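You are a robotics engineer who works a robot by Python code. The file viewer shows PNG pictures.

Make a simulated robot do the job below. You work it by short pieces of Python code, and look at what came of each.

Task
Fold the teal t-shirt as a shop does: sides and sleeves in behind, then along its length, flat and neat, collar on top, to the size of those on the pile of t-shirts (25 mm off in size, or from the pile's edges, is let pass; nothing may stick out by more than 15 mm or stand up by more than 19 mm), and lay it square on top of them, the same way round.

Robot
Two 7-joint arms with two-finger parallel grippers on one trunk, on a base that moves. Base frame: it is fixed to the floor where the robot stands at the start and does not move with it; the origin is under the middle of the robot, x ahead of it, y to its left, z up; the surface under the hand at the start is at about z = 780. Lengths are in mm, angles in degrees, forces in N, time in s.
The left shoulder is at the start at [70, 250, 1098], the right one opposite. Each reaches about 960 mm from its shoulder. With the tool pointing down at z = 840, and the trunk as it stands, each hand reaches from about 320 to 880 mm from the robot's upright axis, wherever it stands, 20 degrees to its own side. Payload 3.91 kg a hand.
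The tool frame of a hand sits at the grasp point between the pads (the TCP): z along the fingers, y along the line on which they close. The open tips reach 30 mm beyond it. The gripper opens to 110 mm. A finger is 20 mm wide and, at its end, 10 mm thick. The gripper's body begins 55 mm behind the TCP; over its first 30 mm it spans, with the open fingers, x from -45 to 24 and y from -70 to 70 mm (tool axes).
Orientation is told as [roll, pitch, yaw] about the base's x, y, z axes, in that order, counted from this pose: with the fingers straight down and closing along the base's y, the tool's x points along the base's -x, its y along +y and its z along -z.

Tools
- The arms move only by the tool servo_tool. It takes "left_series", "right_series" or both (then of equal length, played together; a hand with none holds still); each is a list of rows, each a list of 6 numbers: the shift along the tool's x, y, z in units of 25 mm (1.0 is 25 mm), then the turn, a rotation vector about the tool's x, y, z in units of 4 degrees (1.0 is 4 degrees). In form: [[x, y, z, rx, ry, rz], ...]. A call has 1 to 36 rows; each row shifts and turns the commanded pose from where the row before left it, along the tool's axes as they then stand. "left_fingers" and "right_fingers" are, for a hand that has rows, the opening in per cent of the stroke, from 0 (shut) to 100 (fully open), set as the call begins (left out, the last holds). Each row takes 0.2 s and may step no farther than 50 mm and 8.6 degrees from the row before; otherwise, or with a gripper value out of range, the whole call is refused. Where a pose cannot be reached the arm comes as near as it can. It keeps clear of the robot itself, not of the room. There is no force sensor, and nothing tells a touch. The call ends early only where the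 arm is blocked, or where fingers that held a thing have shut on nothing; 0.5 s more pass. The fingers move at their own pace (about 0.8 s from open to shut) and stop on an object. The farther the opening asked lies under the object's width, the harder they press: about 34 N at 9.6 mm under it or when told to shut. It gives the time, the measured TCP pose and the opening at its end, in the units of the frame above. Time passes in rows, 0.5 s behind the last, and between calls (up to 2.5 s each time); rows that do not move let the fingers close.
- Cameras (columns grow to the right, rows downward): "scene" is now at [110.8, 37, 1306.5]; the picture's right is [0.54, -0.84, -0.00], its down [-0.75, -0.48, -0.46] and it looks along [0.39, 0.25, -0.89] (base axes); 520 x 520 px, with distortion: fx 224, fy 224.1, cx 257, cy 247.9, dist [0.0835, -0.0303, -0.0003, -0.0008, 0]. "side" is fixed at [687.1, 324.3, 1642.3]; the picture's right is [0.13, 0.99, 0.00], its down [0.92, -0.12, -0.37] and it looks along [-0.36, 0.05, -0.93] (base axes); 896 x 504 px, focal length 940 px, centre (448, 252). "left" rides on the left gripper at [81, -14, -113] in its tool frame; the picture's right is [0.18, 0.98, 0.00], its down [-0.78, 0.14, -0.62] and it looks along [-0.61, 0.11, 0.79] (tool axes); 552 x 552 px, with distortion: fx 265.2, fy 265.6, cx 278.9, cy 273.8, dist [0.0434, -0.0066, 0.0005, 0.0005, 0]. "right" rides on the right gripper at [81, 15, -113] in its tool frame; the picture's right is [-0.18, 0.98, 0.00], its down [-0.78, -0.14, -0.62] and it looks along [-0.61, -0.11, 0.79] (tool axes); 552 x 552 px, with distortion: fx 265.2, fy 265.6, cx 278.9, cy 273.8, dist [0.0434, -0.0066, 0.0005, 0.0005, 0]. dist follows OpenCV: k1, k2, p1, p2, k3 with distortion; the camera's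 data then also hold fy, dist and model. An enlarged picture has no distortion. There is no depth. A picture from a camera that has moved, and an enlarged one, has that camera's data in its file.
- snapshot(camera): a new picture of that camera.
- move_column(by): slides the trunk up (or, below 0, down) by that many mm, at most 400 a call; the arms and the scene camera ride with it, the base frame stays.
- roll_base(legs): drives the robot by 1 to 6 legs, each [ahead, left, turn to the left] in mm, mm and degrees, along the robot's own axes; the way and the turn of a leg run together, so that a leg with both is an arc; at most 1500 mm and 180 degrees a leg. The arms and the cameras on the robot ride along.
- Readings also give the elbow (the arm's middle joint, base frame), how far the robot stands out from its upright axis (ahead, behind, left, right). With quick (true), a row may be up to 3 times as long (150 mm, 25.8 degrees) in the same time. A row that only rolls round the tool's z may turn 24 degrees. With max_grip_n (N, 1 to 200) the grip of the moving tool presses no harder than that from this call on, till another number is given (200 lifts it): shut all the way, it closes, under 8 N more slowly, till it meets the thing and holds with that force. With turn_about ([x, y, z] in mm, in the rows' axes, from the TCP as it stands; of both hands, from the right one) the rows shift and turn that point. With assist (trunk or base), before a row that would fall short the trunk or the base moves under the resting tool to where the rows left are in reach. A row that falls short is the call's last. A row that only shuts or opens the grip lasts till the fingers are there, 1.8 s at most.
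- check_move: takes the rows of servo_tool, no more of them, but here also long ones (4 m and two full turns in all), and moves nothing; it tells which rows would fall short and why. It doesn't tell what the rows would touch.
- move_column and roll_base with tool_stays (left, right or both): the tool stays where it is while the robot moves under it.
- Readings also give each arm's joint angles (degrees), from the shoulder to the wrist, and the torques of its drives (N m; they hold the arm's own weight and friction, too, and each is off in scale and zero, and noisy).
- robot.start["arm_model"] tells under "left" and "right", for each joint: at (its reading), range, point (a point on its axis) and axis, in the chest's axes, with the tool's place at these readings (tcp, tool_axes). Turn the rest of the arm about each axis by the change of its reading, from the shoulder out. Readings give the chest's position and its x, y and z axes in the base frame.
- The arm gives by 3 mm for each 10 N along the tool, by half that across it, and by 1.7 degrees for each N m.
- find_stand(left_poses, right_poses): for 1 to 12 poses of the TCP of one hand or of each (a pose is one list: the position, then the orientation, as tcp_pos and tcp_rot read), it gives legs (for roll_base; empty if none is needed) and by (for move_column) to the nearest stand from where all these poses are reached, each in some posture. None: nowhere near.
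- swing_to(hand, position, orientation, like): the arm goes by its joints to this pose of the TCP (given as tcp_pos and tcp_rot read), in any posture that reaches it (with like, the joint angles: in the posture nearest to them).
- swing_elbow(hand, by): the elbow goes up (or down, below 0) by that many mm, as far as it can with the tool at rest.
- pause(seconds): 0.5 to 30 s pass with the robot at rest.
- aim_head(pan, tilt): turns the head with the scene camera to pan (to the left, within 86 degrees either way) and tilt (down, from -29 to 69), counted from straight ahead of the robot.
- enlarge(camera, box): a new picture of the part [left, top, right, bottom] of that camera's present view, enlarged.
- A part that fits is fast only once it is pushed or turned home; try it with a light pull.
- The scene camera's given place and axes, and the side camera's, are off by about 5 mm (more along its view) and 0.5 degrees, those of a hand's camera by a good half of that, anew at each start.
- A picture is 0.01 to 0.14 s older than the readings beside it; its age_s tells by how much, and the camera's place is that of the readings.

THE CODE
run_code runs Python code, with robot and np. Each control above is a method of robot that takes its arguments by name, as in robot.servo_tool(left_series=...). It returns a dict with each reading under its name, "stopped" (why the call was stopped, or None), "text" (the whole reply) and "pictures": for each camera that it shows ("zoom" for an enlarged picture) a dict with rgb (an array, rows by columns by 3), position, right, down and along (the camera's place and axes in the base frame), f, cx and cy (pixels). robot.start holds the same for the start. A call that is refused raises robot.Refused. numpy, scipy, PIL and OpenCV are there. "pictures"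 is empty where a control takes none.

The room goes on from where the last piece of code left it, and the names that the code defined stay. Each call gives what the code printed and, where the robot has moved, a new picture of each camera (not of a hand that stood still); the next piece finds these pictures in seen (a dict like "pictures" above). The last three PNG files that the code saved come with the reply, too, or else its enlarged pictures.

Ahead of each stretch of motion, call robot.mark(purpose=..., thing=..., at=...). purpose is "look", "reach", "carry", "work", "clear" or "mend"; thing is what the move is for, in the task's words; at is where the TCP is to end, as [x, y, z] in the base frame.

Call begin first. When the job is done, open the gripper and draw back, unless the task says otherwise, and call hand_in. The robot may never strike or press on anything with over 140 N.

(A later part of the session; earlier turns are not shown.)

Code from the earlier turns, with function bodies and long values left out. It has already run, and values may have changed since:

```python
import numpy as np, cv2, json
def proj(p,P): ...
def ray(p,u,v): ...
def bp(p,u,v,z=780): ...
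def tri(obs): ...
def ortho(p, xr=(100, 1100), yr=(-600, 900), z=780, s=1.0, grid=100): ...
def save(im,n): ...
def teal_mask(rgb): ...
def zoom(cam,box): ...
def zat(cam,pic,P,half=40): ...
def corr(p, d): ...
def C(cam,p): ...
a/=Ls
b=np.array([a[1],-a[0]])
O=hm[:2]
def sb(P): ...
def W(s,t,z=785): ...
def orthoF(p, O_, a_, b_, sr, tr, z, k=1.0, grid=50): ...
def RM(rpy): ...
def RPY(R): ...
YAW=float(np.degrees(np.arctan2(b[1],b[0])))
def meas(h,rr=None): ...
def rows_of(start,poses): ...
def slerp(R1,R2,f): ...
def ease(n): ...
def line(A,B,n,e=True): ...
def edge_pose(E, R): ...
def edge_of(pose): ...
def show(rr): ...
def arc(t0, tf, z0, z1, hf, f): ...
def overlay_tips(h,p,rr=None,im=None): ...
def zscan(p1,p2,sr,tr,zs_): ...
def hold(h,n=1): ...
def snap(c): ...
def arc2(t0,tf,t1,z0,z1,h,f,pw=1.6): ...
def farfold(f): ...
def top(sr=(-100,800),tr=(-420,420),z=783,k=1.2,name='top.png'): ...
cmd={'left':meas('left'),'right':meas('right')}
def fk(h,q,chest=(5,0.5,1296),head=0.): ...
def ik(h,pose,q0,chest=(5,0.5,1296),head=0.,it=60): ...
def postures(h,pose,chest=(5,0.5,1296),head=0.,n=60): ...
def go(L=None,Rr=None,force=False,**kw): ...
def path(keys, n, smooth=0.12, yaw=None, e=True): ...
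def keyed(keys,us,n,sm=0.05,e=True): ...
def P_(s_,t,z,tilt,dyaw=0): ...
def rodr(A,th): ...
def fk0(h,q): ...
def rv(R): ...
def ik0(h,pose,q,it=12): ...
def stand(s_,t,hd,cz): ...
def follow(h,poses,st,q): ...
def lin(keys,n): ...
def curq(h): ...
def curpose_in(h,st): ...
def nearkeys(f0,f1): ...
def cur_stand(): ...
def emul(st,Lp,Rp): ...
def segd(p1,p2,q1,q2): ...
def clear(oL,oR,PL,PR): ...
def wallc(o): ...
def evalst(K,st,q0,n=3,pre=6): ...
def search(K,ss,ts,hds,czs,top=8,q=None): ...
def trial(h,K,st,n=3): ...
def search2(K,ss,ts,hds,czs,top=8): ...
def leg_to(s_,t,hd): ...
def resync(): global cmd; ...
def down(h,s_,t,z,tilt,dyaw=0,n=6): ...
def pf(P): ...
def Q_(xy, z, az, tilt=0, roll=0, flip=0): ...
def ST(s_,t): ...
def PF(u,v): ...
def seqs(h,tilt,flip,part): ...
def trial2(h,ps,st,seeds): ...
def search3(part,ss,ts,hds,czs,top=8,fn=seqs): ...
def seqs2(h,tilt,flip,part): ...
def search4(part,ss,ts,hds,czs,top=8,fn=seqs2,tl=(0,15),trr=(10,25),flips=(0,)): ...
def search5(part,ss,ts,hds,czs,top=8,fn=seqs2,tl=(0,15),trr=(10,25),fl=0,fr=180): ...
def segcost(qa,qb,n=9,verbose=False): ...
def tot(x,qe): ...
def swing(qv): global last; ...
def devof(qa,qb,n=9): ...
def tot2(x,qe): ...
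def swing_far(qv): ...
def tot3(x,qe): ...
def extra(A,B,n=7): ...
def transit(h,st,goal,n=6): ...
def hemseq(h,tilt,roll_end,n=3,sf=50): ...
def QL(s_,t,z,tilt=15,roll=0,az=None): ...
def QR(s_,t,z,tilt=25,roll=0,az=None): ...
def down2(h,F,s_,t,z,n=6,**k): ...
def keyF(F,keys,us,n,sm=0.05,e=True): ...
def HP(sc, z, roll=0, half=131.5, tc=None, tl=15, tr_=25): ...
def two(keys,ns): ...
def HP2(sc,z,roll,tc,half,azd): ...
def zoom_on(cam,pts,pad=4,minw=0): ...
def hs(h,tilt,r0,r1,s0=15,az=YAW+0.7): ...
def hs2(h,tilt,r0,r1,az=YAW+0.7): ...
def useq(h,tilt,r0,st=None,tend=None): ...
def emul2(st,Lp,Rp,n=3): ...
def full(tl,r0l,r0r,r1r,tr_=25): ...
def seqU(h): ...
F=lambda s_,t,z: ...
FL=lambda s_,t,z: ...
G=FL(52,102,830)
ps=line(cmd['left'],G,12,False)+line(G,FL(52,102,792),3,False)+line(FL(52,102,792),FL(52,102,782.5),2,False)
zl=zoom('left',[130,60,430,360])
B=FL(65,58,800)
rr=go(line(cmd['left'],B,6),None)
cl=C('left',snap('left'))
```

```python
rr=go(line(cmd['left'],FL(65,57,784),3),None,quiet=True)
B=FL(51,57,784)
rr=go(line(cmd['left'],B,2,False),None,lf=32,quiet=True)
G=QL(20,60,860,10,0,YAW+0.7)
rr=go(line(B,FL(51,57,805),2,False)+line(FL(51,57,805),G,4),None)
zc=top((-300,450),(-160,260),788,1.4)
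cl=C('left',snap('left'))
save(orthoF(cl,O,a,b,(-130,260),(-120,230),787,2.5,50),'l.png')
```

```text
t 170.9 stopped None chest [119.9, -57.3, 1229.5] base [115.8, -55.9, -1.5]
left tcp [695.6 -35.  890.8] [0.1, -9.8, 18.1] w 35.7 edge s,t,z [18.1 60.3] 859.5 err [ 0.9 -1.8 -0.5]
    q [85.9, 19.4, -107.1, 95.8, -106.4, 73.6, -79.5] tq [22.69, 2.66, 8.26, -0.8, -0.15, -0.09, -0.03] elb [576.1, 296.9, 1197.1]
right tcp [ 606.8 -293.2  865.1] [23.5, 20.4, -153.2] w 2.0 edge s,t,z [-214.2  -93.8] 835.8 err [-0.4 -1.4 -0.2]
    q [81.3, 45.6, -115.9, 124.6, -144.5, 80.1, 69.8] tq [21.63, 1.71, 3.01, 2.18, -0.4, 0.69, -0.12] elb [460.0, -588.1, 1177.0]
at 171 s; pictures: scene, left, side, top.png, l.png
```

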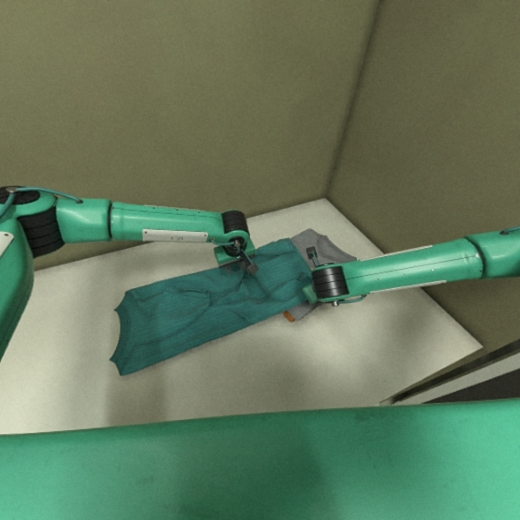

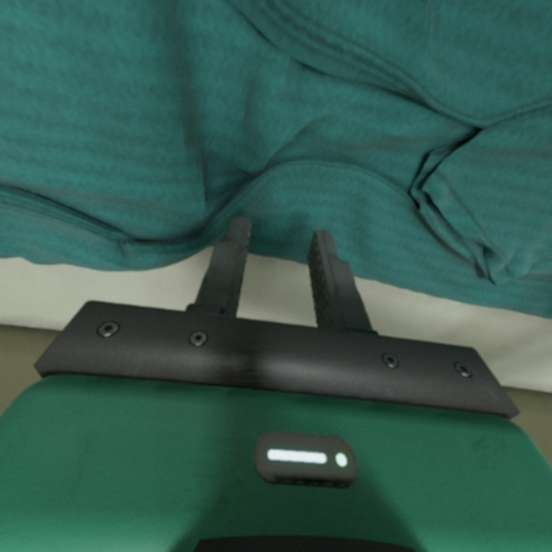

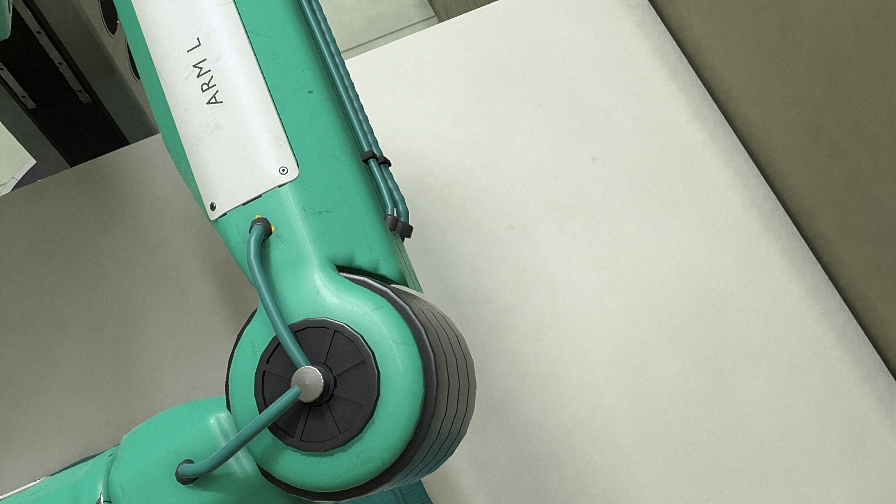

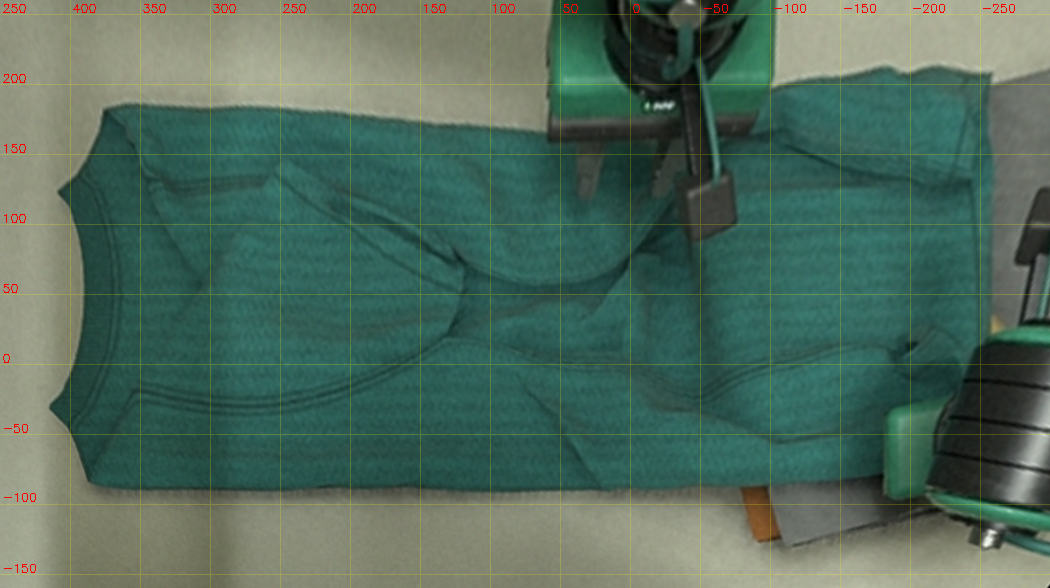

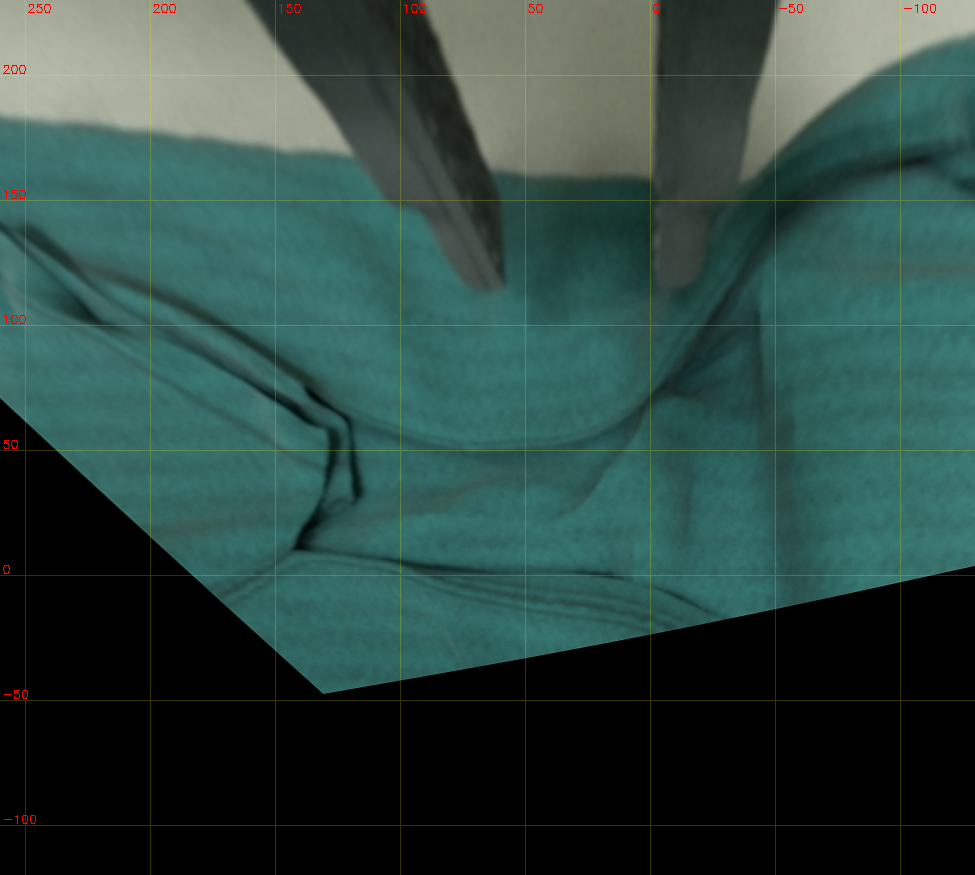

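```python
robot.mark(purpose='mend',thing='teal t-shirt: smooth the ridge out of the body',at=[float(v) for v in FL(90,131,783)[0]])
A=FL(88,118,795); B=FL(88,118,783); C_=FL(90,131,783)
ps=line(cmd['left'],A,5)+line(A,B,2,False)+line(B,C_,3,False)+line(C_,FL(90,131,805),2,False)
rr=go(ps,None,quiet=True)
zc=top((-300,450),(-160,260),788,1.4)
cl=C('left',snap('left'))
save(orthoF(cl,O,a,b,(-60,260),(-20,230),787,3,50),'l.png')
```

```text
at 174 s; pictures: scene, left, side, top.png, l.png
```

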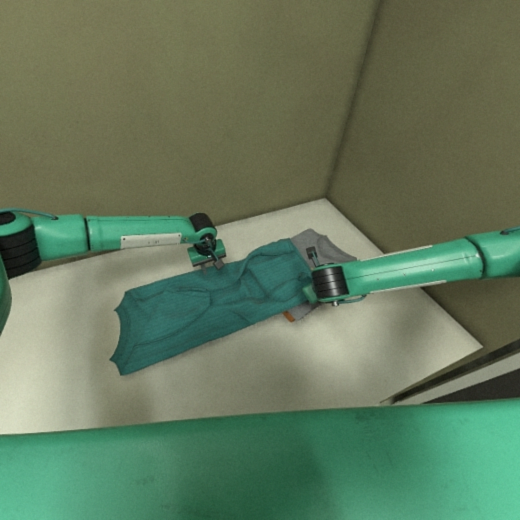

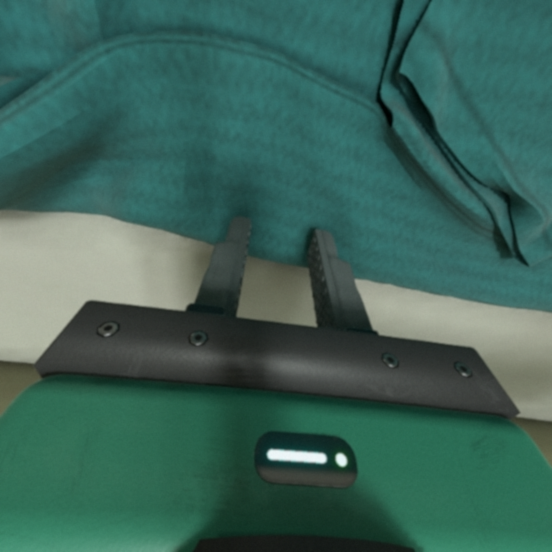

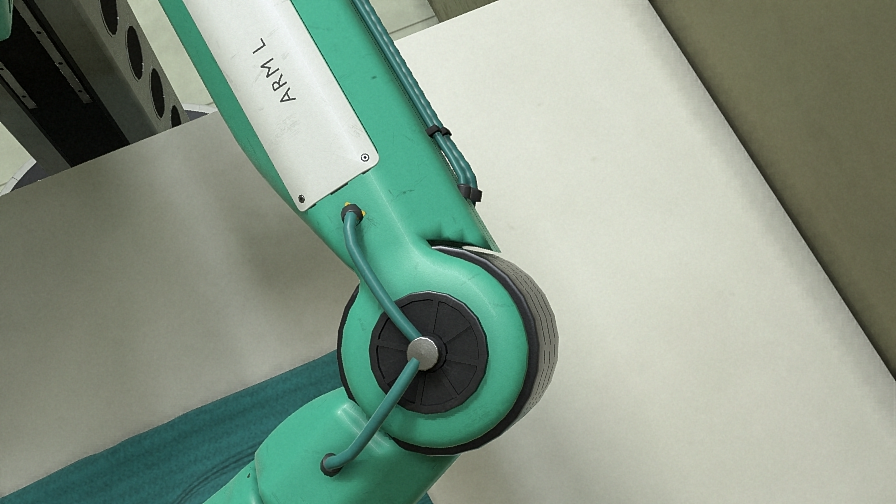

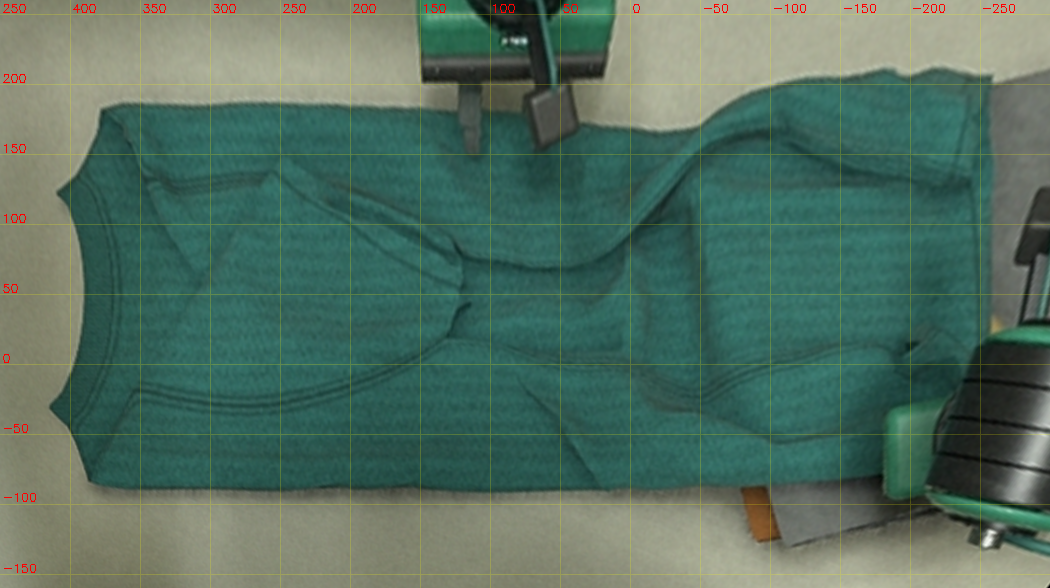

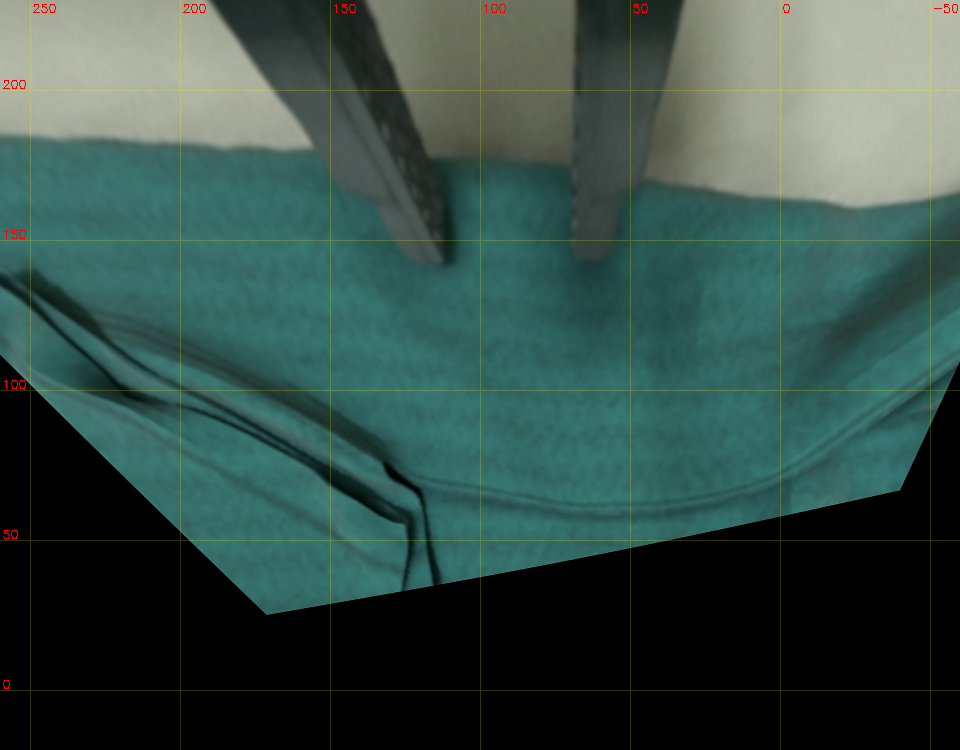

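```python
G=QL(-212,128,868,22,0,YAW+0.7)
robot.mark(purpose='reach',thing='teal t-shirt: far hem corner',at=[float(v) for v in G[0]])
mid=QL(20,131,862,10,0,YAW+0.7)
P=[cmd['left'],mid,G]
ps=line(cmd['left'],mid,3,False)+line(mid,G,7,False)+[G]
rr=go(ps,None,lf=42)
zl=C('left',zoom('left',[120,0,480,360])); save(cv2.resize(zl['rgb'],(900,900),interpolation=cv2.INTER_CUBIC),'z1.png')
zs=zoom_on('scene',[W(s_,t,818) for s_ in (-300,-130) for t in (60,210)],minw=70)
save(np.vstack([orthoF(p_,O,a,b,(-310,-110),(70,210),818,4,50) for p_ in (zl,zs)]),'l.png')
zs_=np.arange(795,840,1.)
for sr,tr in [((-300,-260),(90,150)),((-230,-190),(80,110)),((-225,-180),(120,160)),((-180,-140),(130,170))]:
    sc_=zscan(zl,zs,sr,tr,zs_); print(sr,tr,zs_[sc_.argmax()],sc_.max().round(2))
```

```text
t 176.6 stopped None chest [120.5, -57.8, 1229.9] base [115.8, -55.9, -1.5]
left tcp [ 823.3 -237.7  898. ] [0.2, -21.8, 18.0] w 46.6 edge s,t,z [-213.1  129.1] 866.4 err [ 1.5 -0.8 -1.6]
    q [82.0, -17.7, -106.7, 41.0, -107.0, 71.8, -94.8] tq [25.01, -0.25, 5.35, -2.18, -0.51, -0.39, -0.01] elb [558.1, 43.0, 1172.0]
right tcp [ 607.  -292.7  865.2] [23.6, 20.4, -153.2] w 2.0 edge s,t,z [-213.8  -93.4] 835.9 err [-0.2 -0.9 -0.1]
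    q [81.2, 45.4, -115.8, 124.6, -144.5, 80.3, 69.9] tq [21.61, 2.25, 2.77, 2.36, -0.44, 0.56, -0.16] elb [461.0, -587.0, 1177.1]
(-300, -260) (90, 150) 831.0 0.16
(-230, -190) (80, 110) 838.0 0.1
(-225, -180) (120, 160) 824.0 0.17
(-180, -140) (130, 170) 822.0 0.15
at 177 s; pictures: scene, left, side, z1.png, l.png
```

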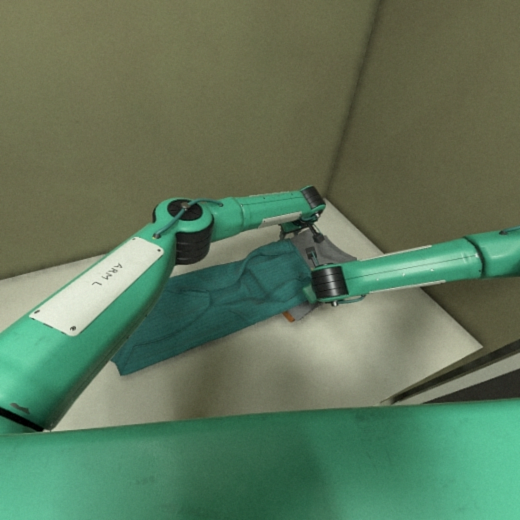

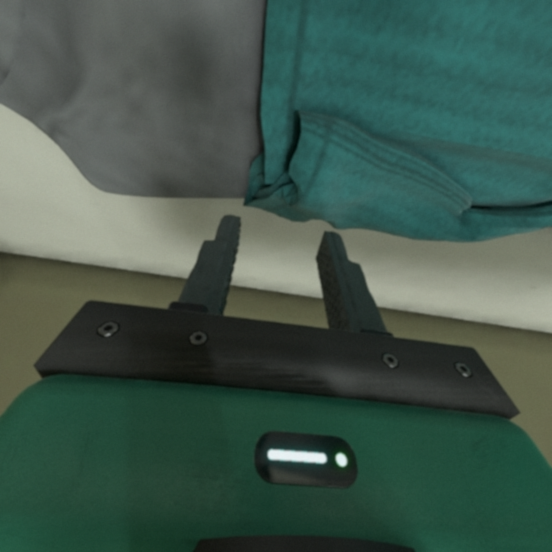

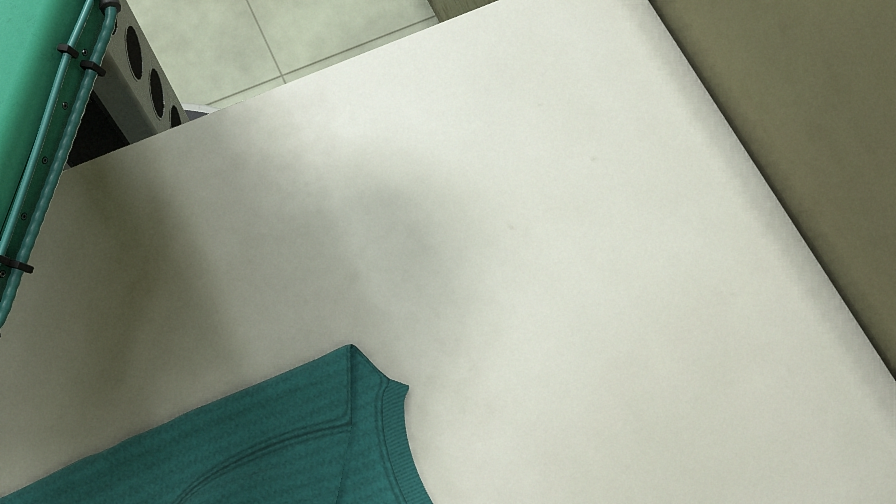

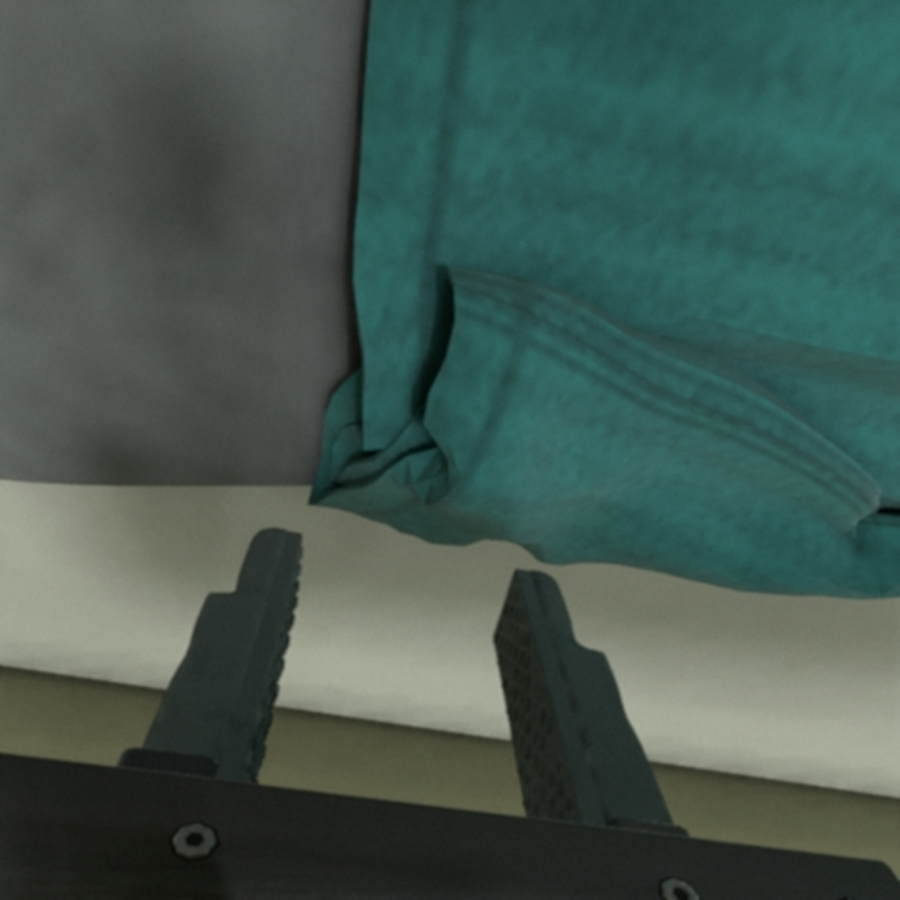

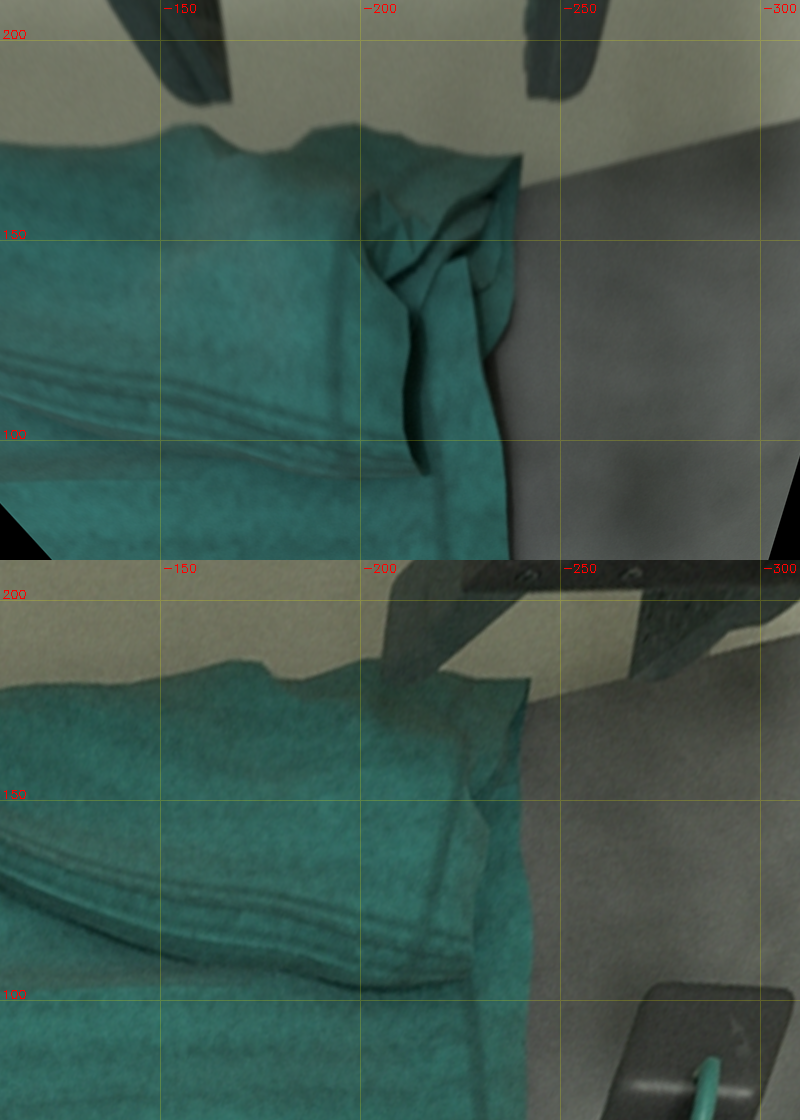

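```python
FH=lambda s_,t,z: QL(s_,t,z,24,-5,YAW+0.7)
ps=down2('left',FH,-214,114,820,6)
print(go(ps+[FH(-192,114,815)],None,check=True))
rr=go(ps,None,lf=53)
zl=C('left',zoom('left',[130,90,430,390])); save(cv2.resize(zl['rgb'],(900,900),interpolation=cv2.INTER_CUBIC),'z1.png')
```

```text
every row is in reach
t 178.2 stopped None chest [119.1, -58.6, 1231.5] base [115.8, -55.9, -1.5]
left tcp [ 809.7 -247.8  852.6] [5.1, -23.8, 15.7] w 58.5 edge s,t,z [-216.3  114.2] 821.2 err [ 0.9 -1.9  1.2]
    q [69.8, -22.7, -89.6, 31.6, -132.0, 77.7, -100.6] tq [20.57, -2.93, 4.19, 0.22, -0.16, -0.33, -0.08] elb [526.0, 11.1, 1107.1]
right tcp [ 606.6 -293.6  865. ] [23.5, 20.5, -153.2] w 2.0 edge s,t,z [-214.5  -94. ] 835.7 err [-0.6 -1.8 -0.3]
    q [81.1, 45.4, -115.9, 124.4, -144.7, 80.1, 69.9] tq [21.11, 1.42, 2.83, 1.96, -0.41, 0.61, -0.14] elb [461.0, -586.9, 1178.0]
at 178 s; pictures: scene, left, side, z1.png
```

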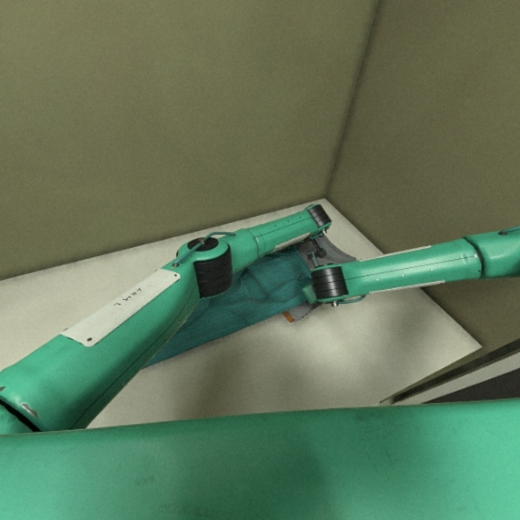

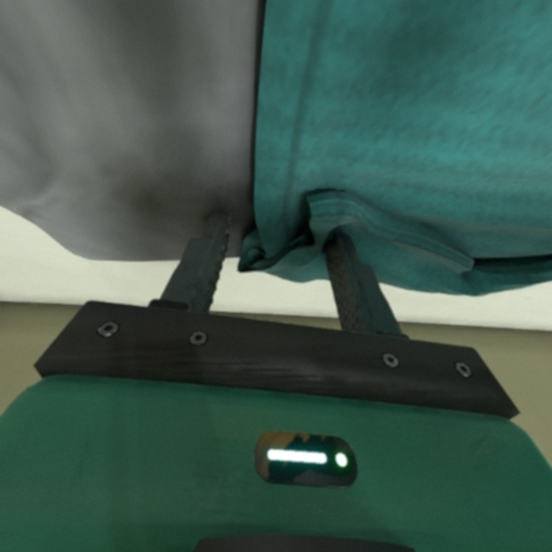

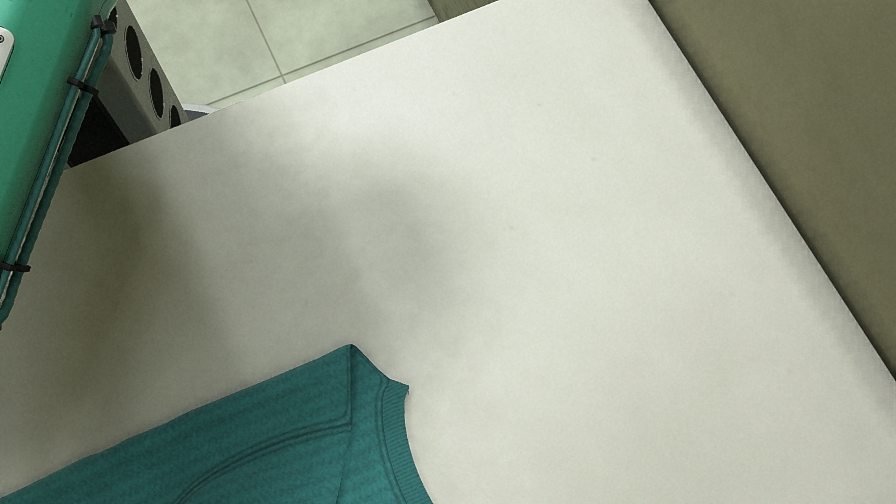

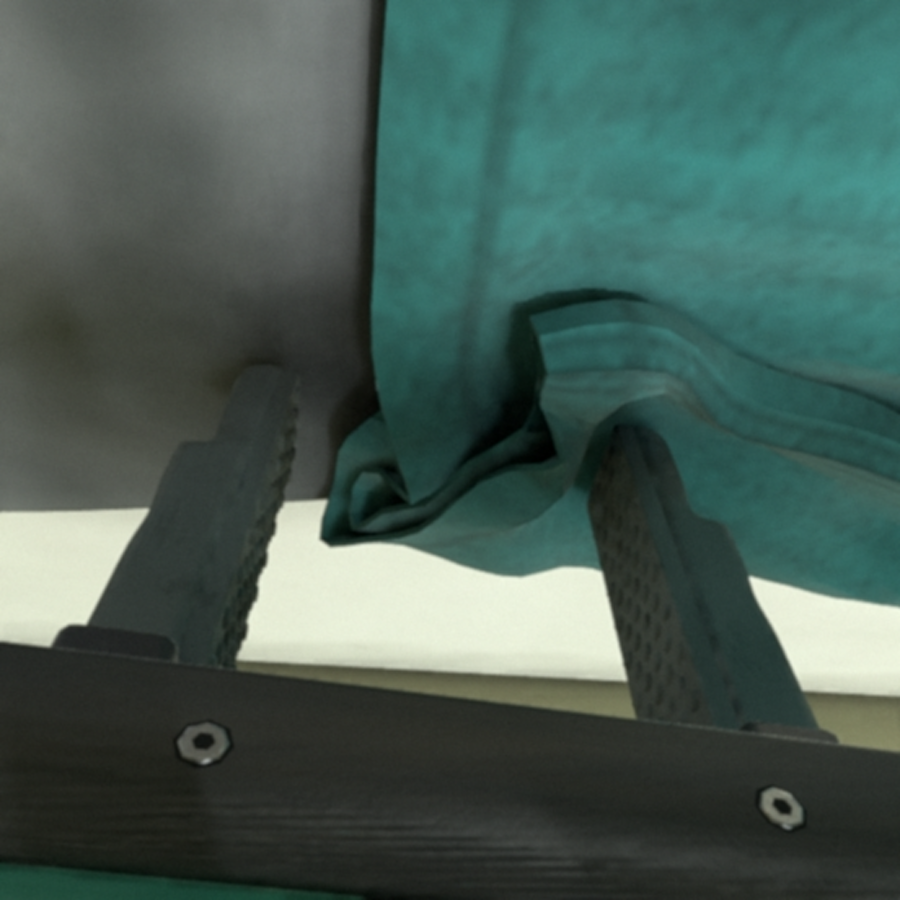

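```python
B=FH(-190,114,820.5)
rr=go(line(cmd['left'],B,4,False)+[B]*4,None,lf=0,max_grip_n=20,quiet=True); print(rr['left_grip_width'])
rr=go(line(B,QL(-186,120,852,22,4,YAW+0.7),4),None,max_grip_n=200)
zl=zoom('left',[130,60,430,360]); save(cv2.resize(zl['rgb'],(900,900),interpolation=cv2.INTER_CUBIC),'z1.png')
zr=zoom('right',[100,0,400,300]); save(cv2.resize(zr['rgb'],(900,900),interpolation=cv2.INTER_CUBIC),'r.png')
z1=zoom('scene',[235,215,335,315]); save(cv2.resize(z1['rgb'],(1040,1040),interpolation=cv2.INTER_CUBIC),'s.png')
```

```text
6.8
t 182.5 stopped None chest [120.3, -58.0, 1231.2] base [115.8, -55.9, -1.5]
left tcp [ 806.8 -212.8  882.8] [-4.2, -22.1, 19.6] w 4.8 edge s,t,z [-186.7  120.9] 851.3 err [ 1.  -0.5 -0.7]
    q [71.2, -8.4, -87.0, 55.3, -130.8, 78.4, -92.2] tq [24.17, -0.71, 6.98, 0.97, -0.58, -0.45, -0.09] elb [561.0, 105.1, 1106.0]
right tcp [ 607.1 -293.3  865. ] [23.5, 20.5, -153.2] w 2.0 edge s,t,z [-214.4  -93.5] 835.7 err [-0.1 -1.5 -0.3]
    q [81.1, 45.5, -115.9, 124.5, -144.7, 80.1, 69.9] tq [21.02, 1.51, 2.86, 2.13, -0.3, 0.72, -0.12] elb [460.1, -587.1, 1177.8]
at 183 s; pictures: scene, left, side, z1.png, r.png, s.png
```

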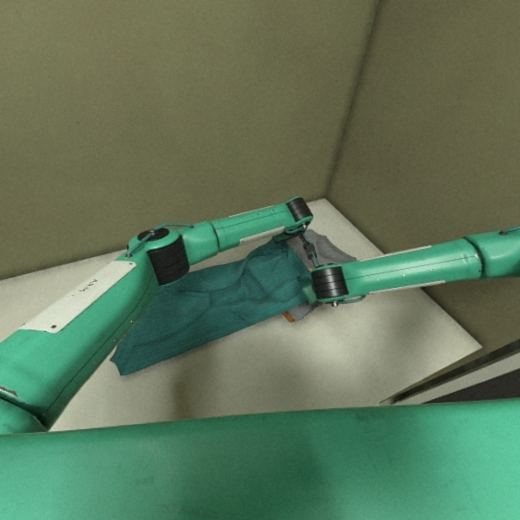

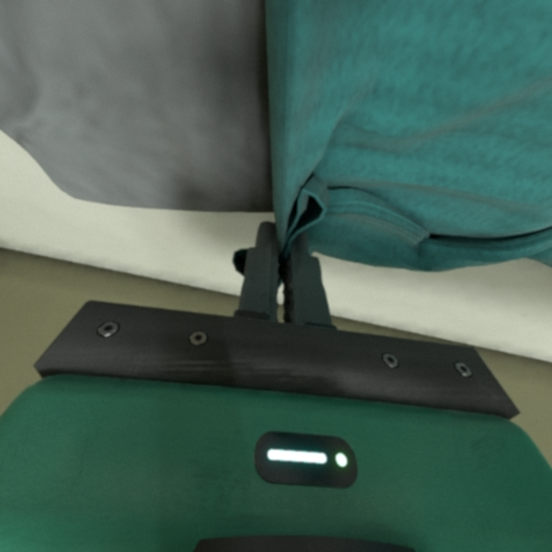

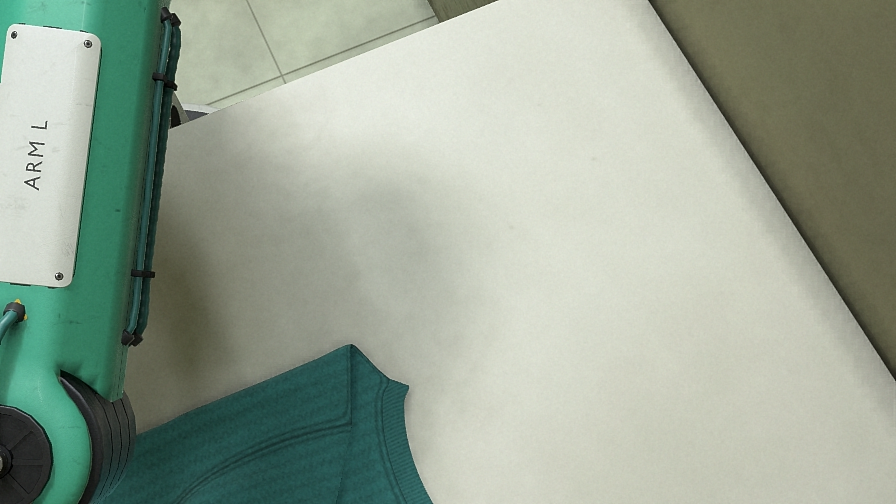

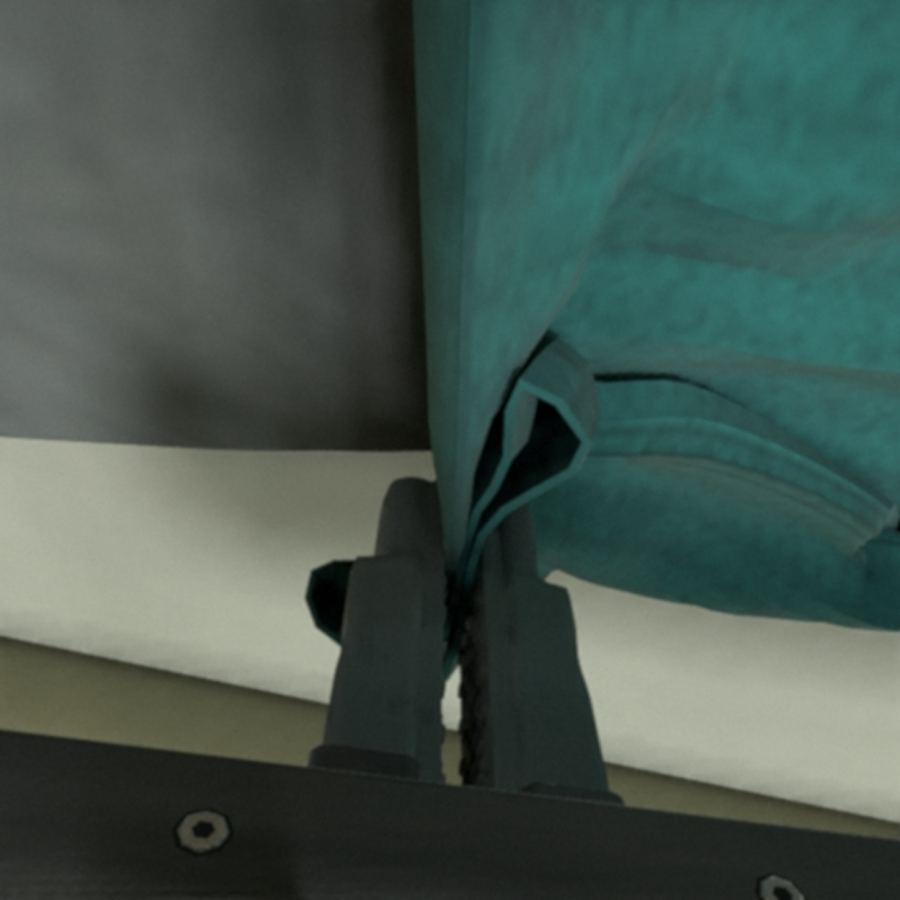

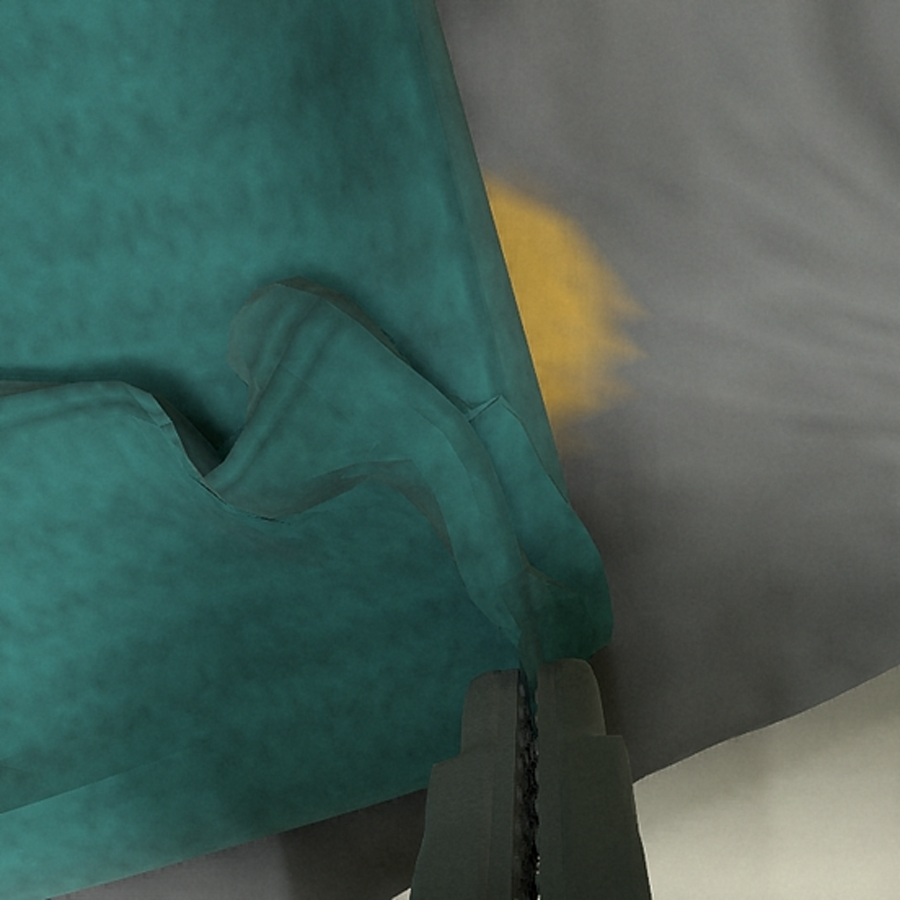

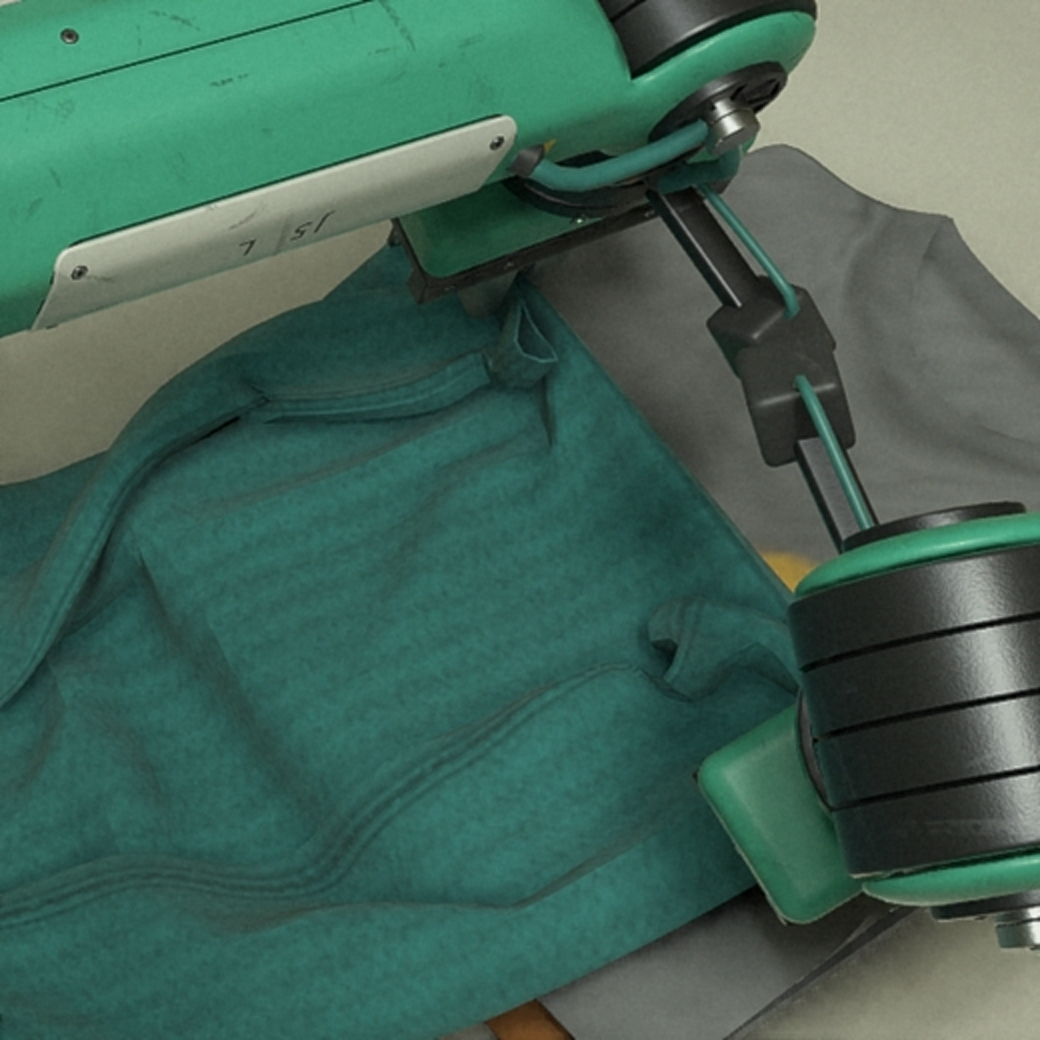

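```python
def H3(sc,z,tc,rl,rr_,tl,tr_,azd=-1.0):
    d=np.radians(azd)
    return QL(sc+77*np.sin(d),tc+77,z,tl,rl,YAW+azd),QR(sc-137*np.sin(d),tc-137,z,tr_,rr_,YAW+azd)
B=H3(-194,925,40,10,20,20,23)
robot.mark(purpose='work',thing='teal t-shirt: lift the hem for the fold along its length',at=[float(v) for v in B[0][0]])
rr=go(line(cmd['left'],B[0],7),line(cmd['right'],B[1],7))
z1=zoom('scene',[150,200,340,390]); save(cv2.resize(z1['rgb'],(1040,1040),interpolation=cv2.INTER_CUBIC),'s.png')
zc=top((-100,450),(-160,260),788,1.8)
```

```text
t 184.4 stopped None chest [120.3, -57.9, 1231.3] base [115.8, -55.9, -1.5]
left tcp [ 807.1 -219.6  954.9] [-10.5, -19.9, 19.9] w 4.8 edge s,t,z [-196.6  118. ] 923.8 err [ 1.2 -1.  -1.2]
    q [74.7, -4.9, -81.5, 62.8, -127.6, 80.0, -92.7] tq [24.72, -0.43, 7.58, 0.97, -0.56, -0.56, -0.08] elb [573.0, 127.9, 1129.9]
right tcp [ 597.2 -274.6  954.5] [21.7, 21.3, -155.4] w 2.0 edge s,t,z [-192.7  -97.4] 924.9 err [-0.  -1.1 -0.1]
    q [88.6, 46.2, -109.4, 131.8, -133.0, 86.9, 70.2] tq [20.76, 1.25, 3.01, 0.69, -0.43, 0.57, -0.15] elb [461.9, -591.0, 1217.9]
at 185 s; pictures: scene, right, left, side, s.png, top.png
```

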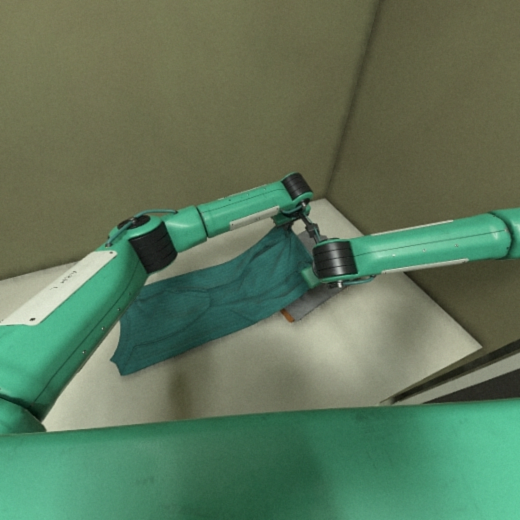

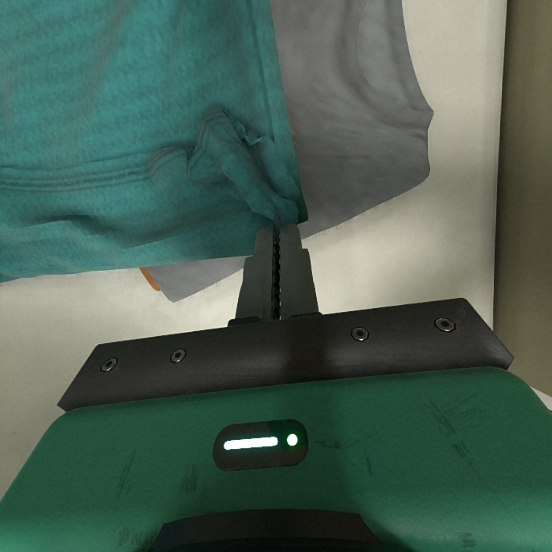

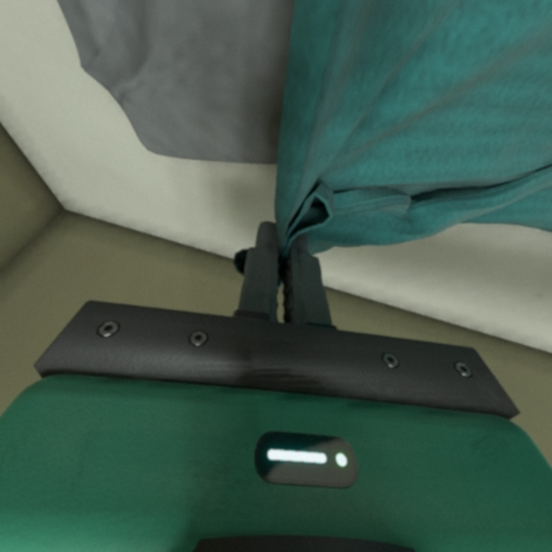

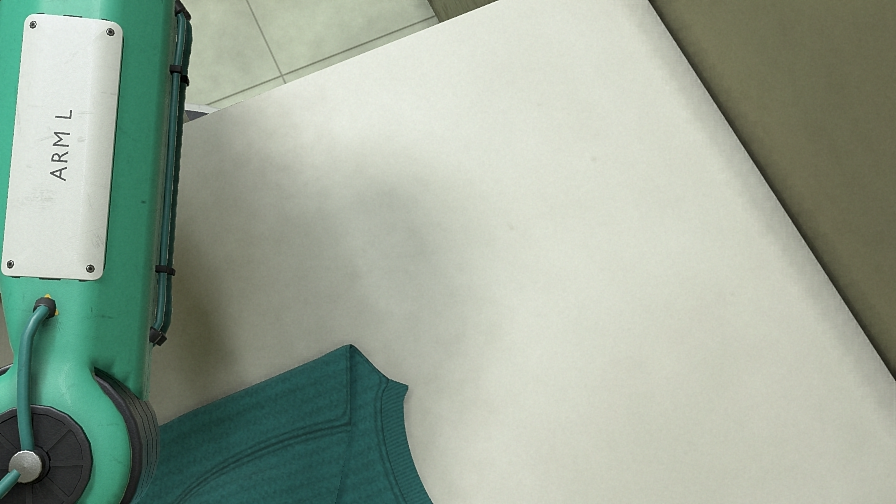

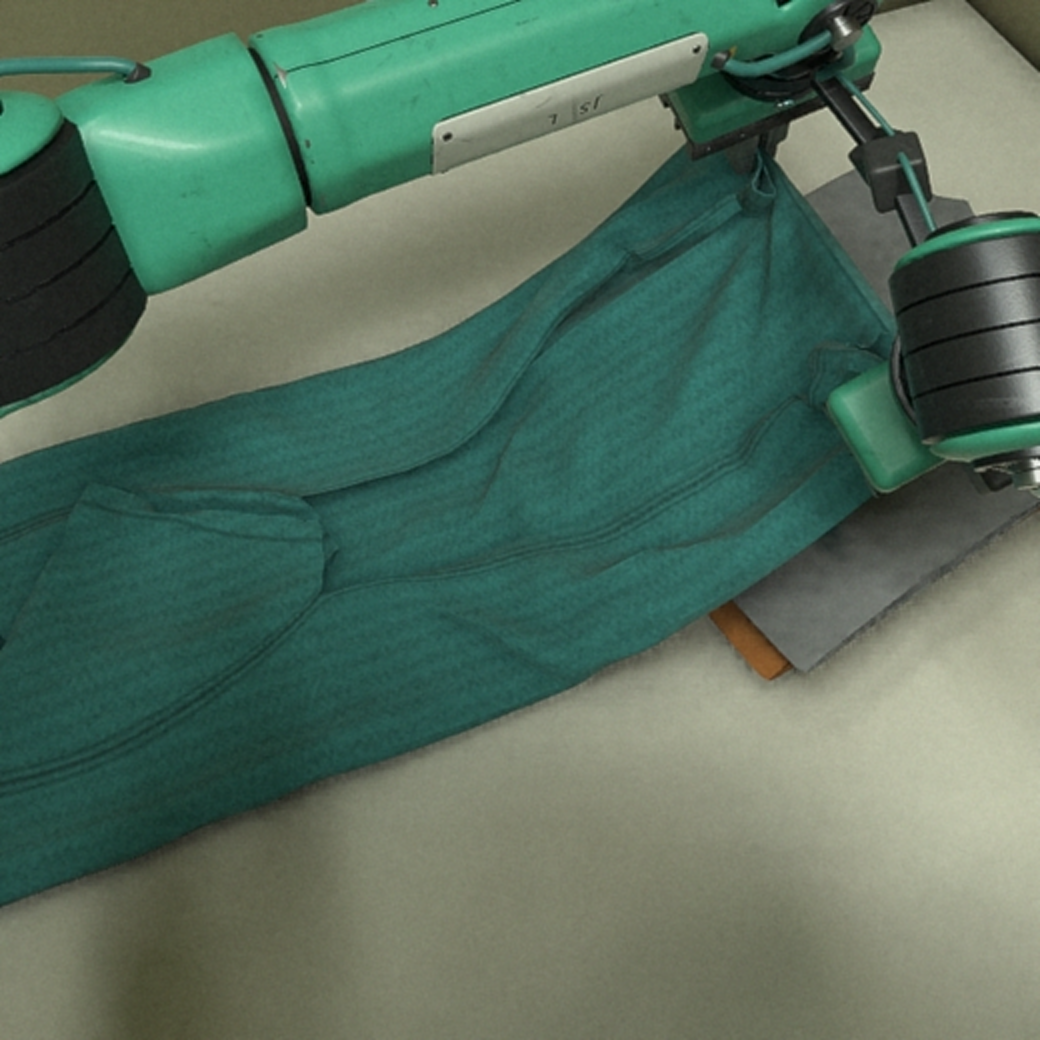

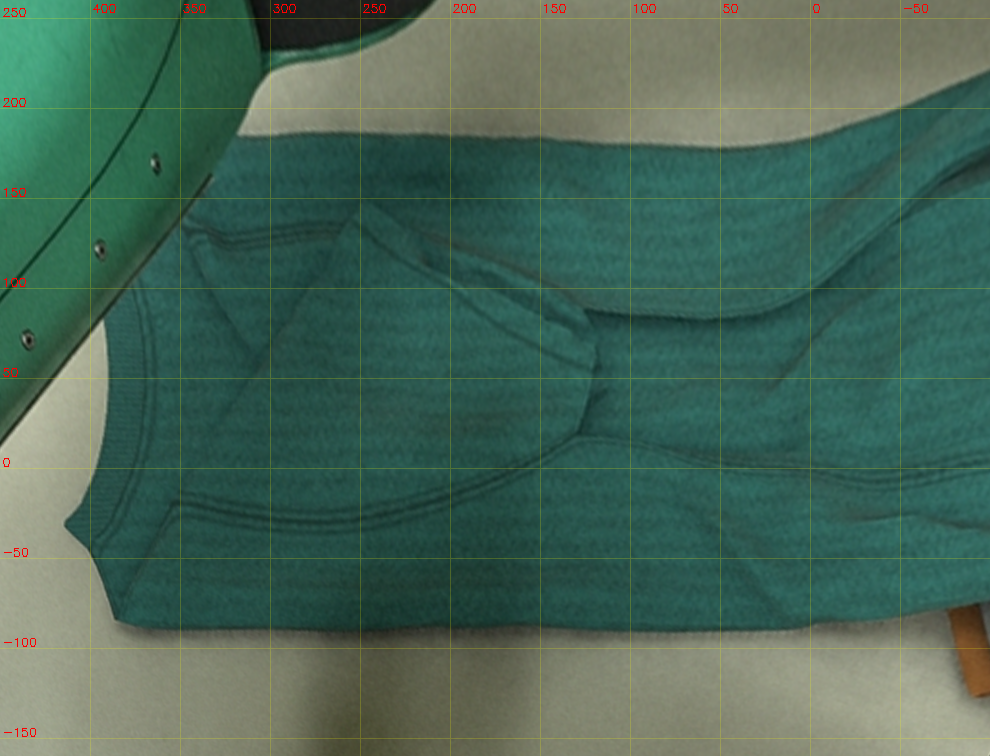

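```python
B=H3(50,1073,42,6,6,15,25)
keys=[(50,1073,42,6,6,15,25),(305,828,46,10,-12,15,25),(340,802,46,10,-15,15,25)]
P=keyF(H3,keys,[0,0.9,1],16,0.0,False)
L=line(cmd['left'],B[0],13);R=line(cmd['right'],B[1],13)
print(go(L+[p[0] for p in P],R+[p[1] for p in P],check=True))
robot.mark(purpose='work',thing='teal t-shirt: fold the hem over to the shoulders',at=[float(v) for v in B[0][0]])
rr=go(L,R)
z1=zoom('scene',[100,200,300,400]); save(cv2.resize(z1['rgb'],(1040,1040),interpolation=cv2.INTER_CUBIC),'s.png')
zc=top((-20,450),(-160,260),786,2)
```

```text
every row is in reach
t 188.2 stopped None chest [120.4, -55.9, 1229.6] base [115.8, -55.9, -1.5]
left tcp [ 739.2   13.2 1103.5] [-6.1, -14.9, 17.8] w 4.8 edge s,t,z [ 48.1 118.9] 1072.1 err [ 0.1 -0.6 -0.9]
    q [82.3, 27.5, -71.3, 100.5, -109.4, 99.5, -93.7] tq [22.34, 3.07, 9.04, -0.51, -0.33, -0.44, -0.12] elb [556.1, 350.9, 1188.1]
right tcp [ 528.7  -48.3 1103.5] [6.8, 24.9, -160.9] w 2.0 edge s,t,z [ 51.2 -94.8] 1072.3 err [ 0.5 -1.  -0.7]
    q [97.3, 15.1, -87.6, 129.0, -106.5, 97.4, 93.6] tq [23.14, 1.51, 3.91, -2.66, -0.34, 0.47, -0.08] elb [564.9, -402.1, 1279.8]
at 189 s; pictures: scene, right, left, side, s.png, top.png
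```

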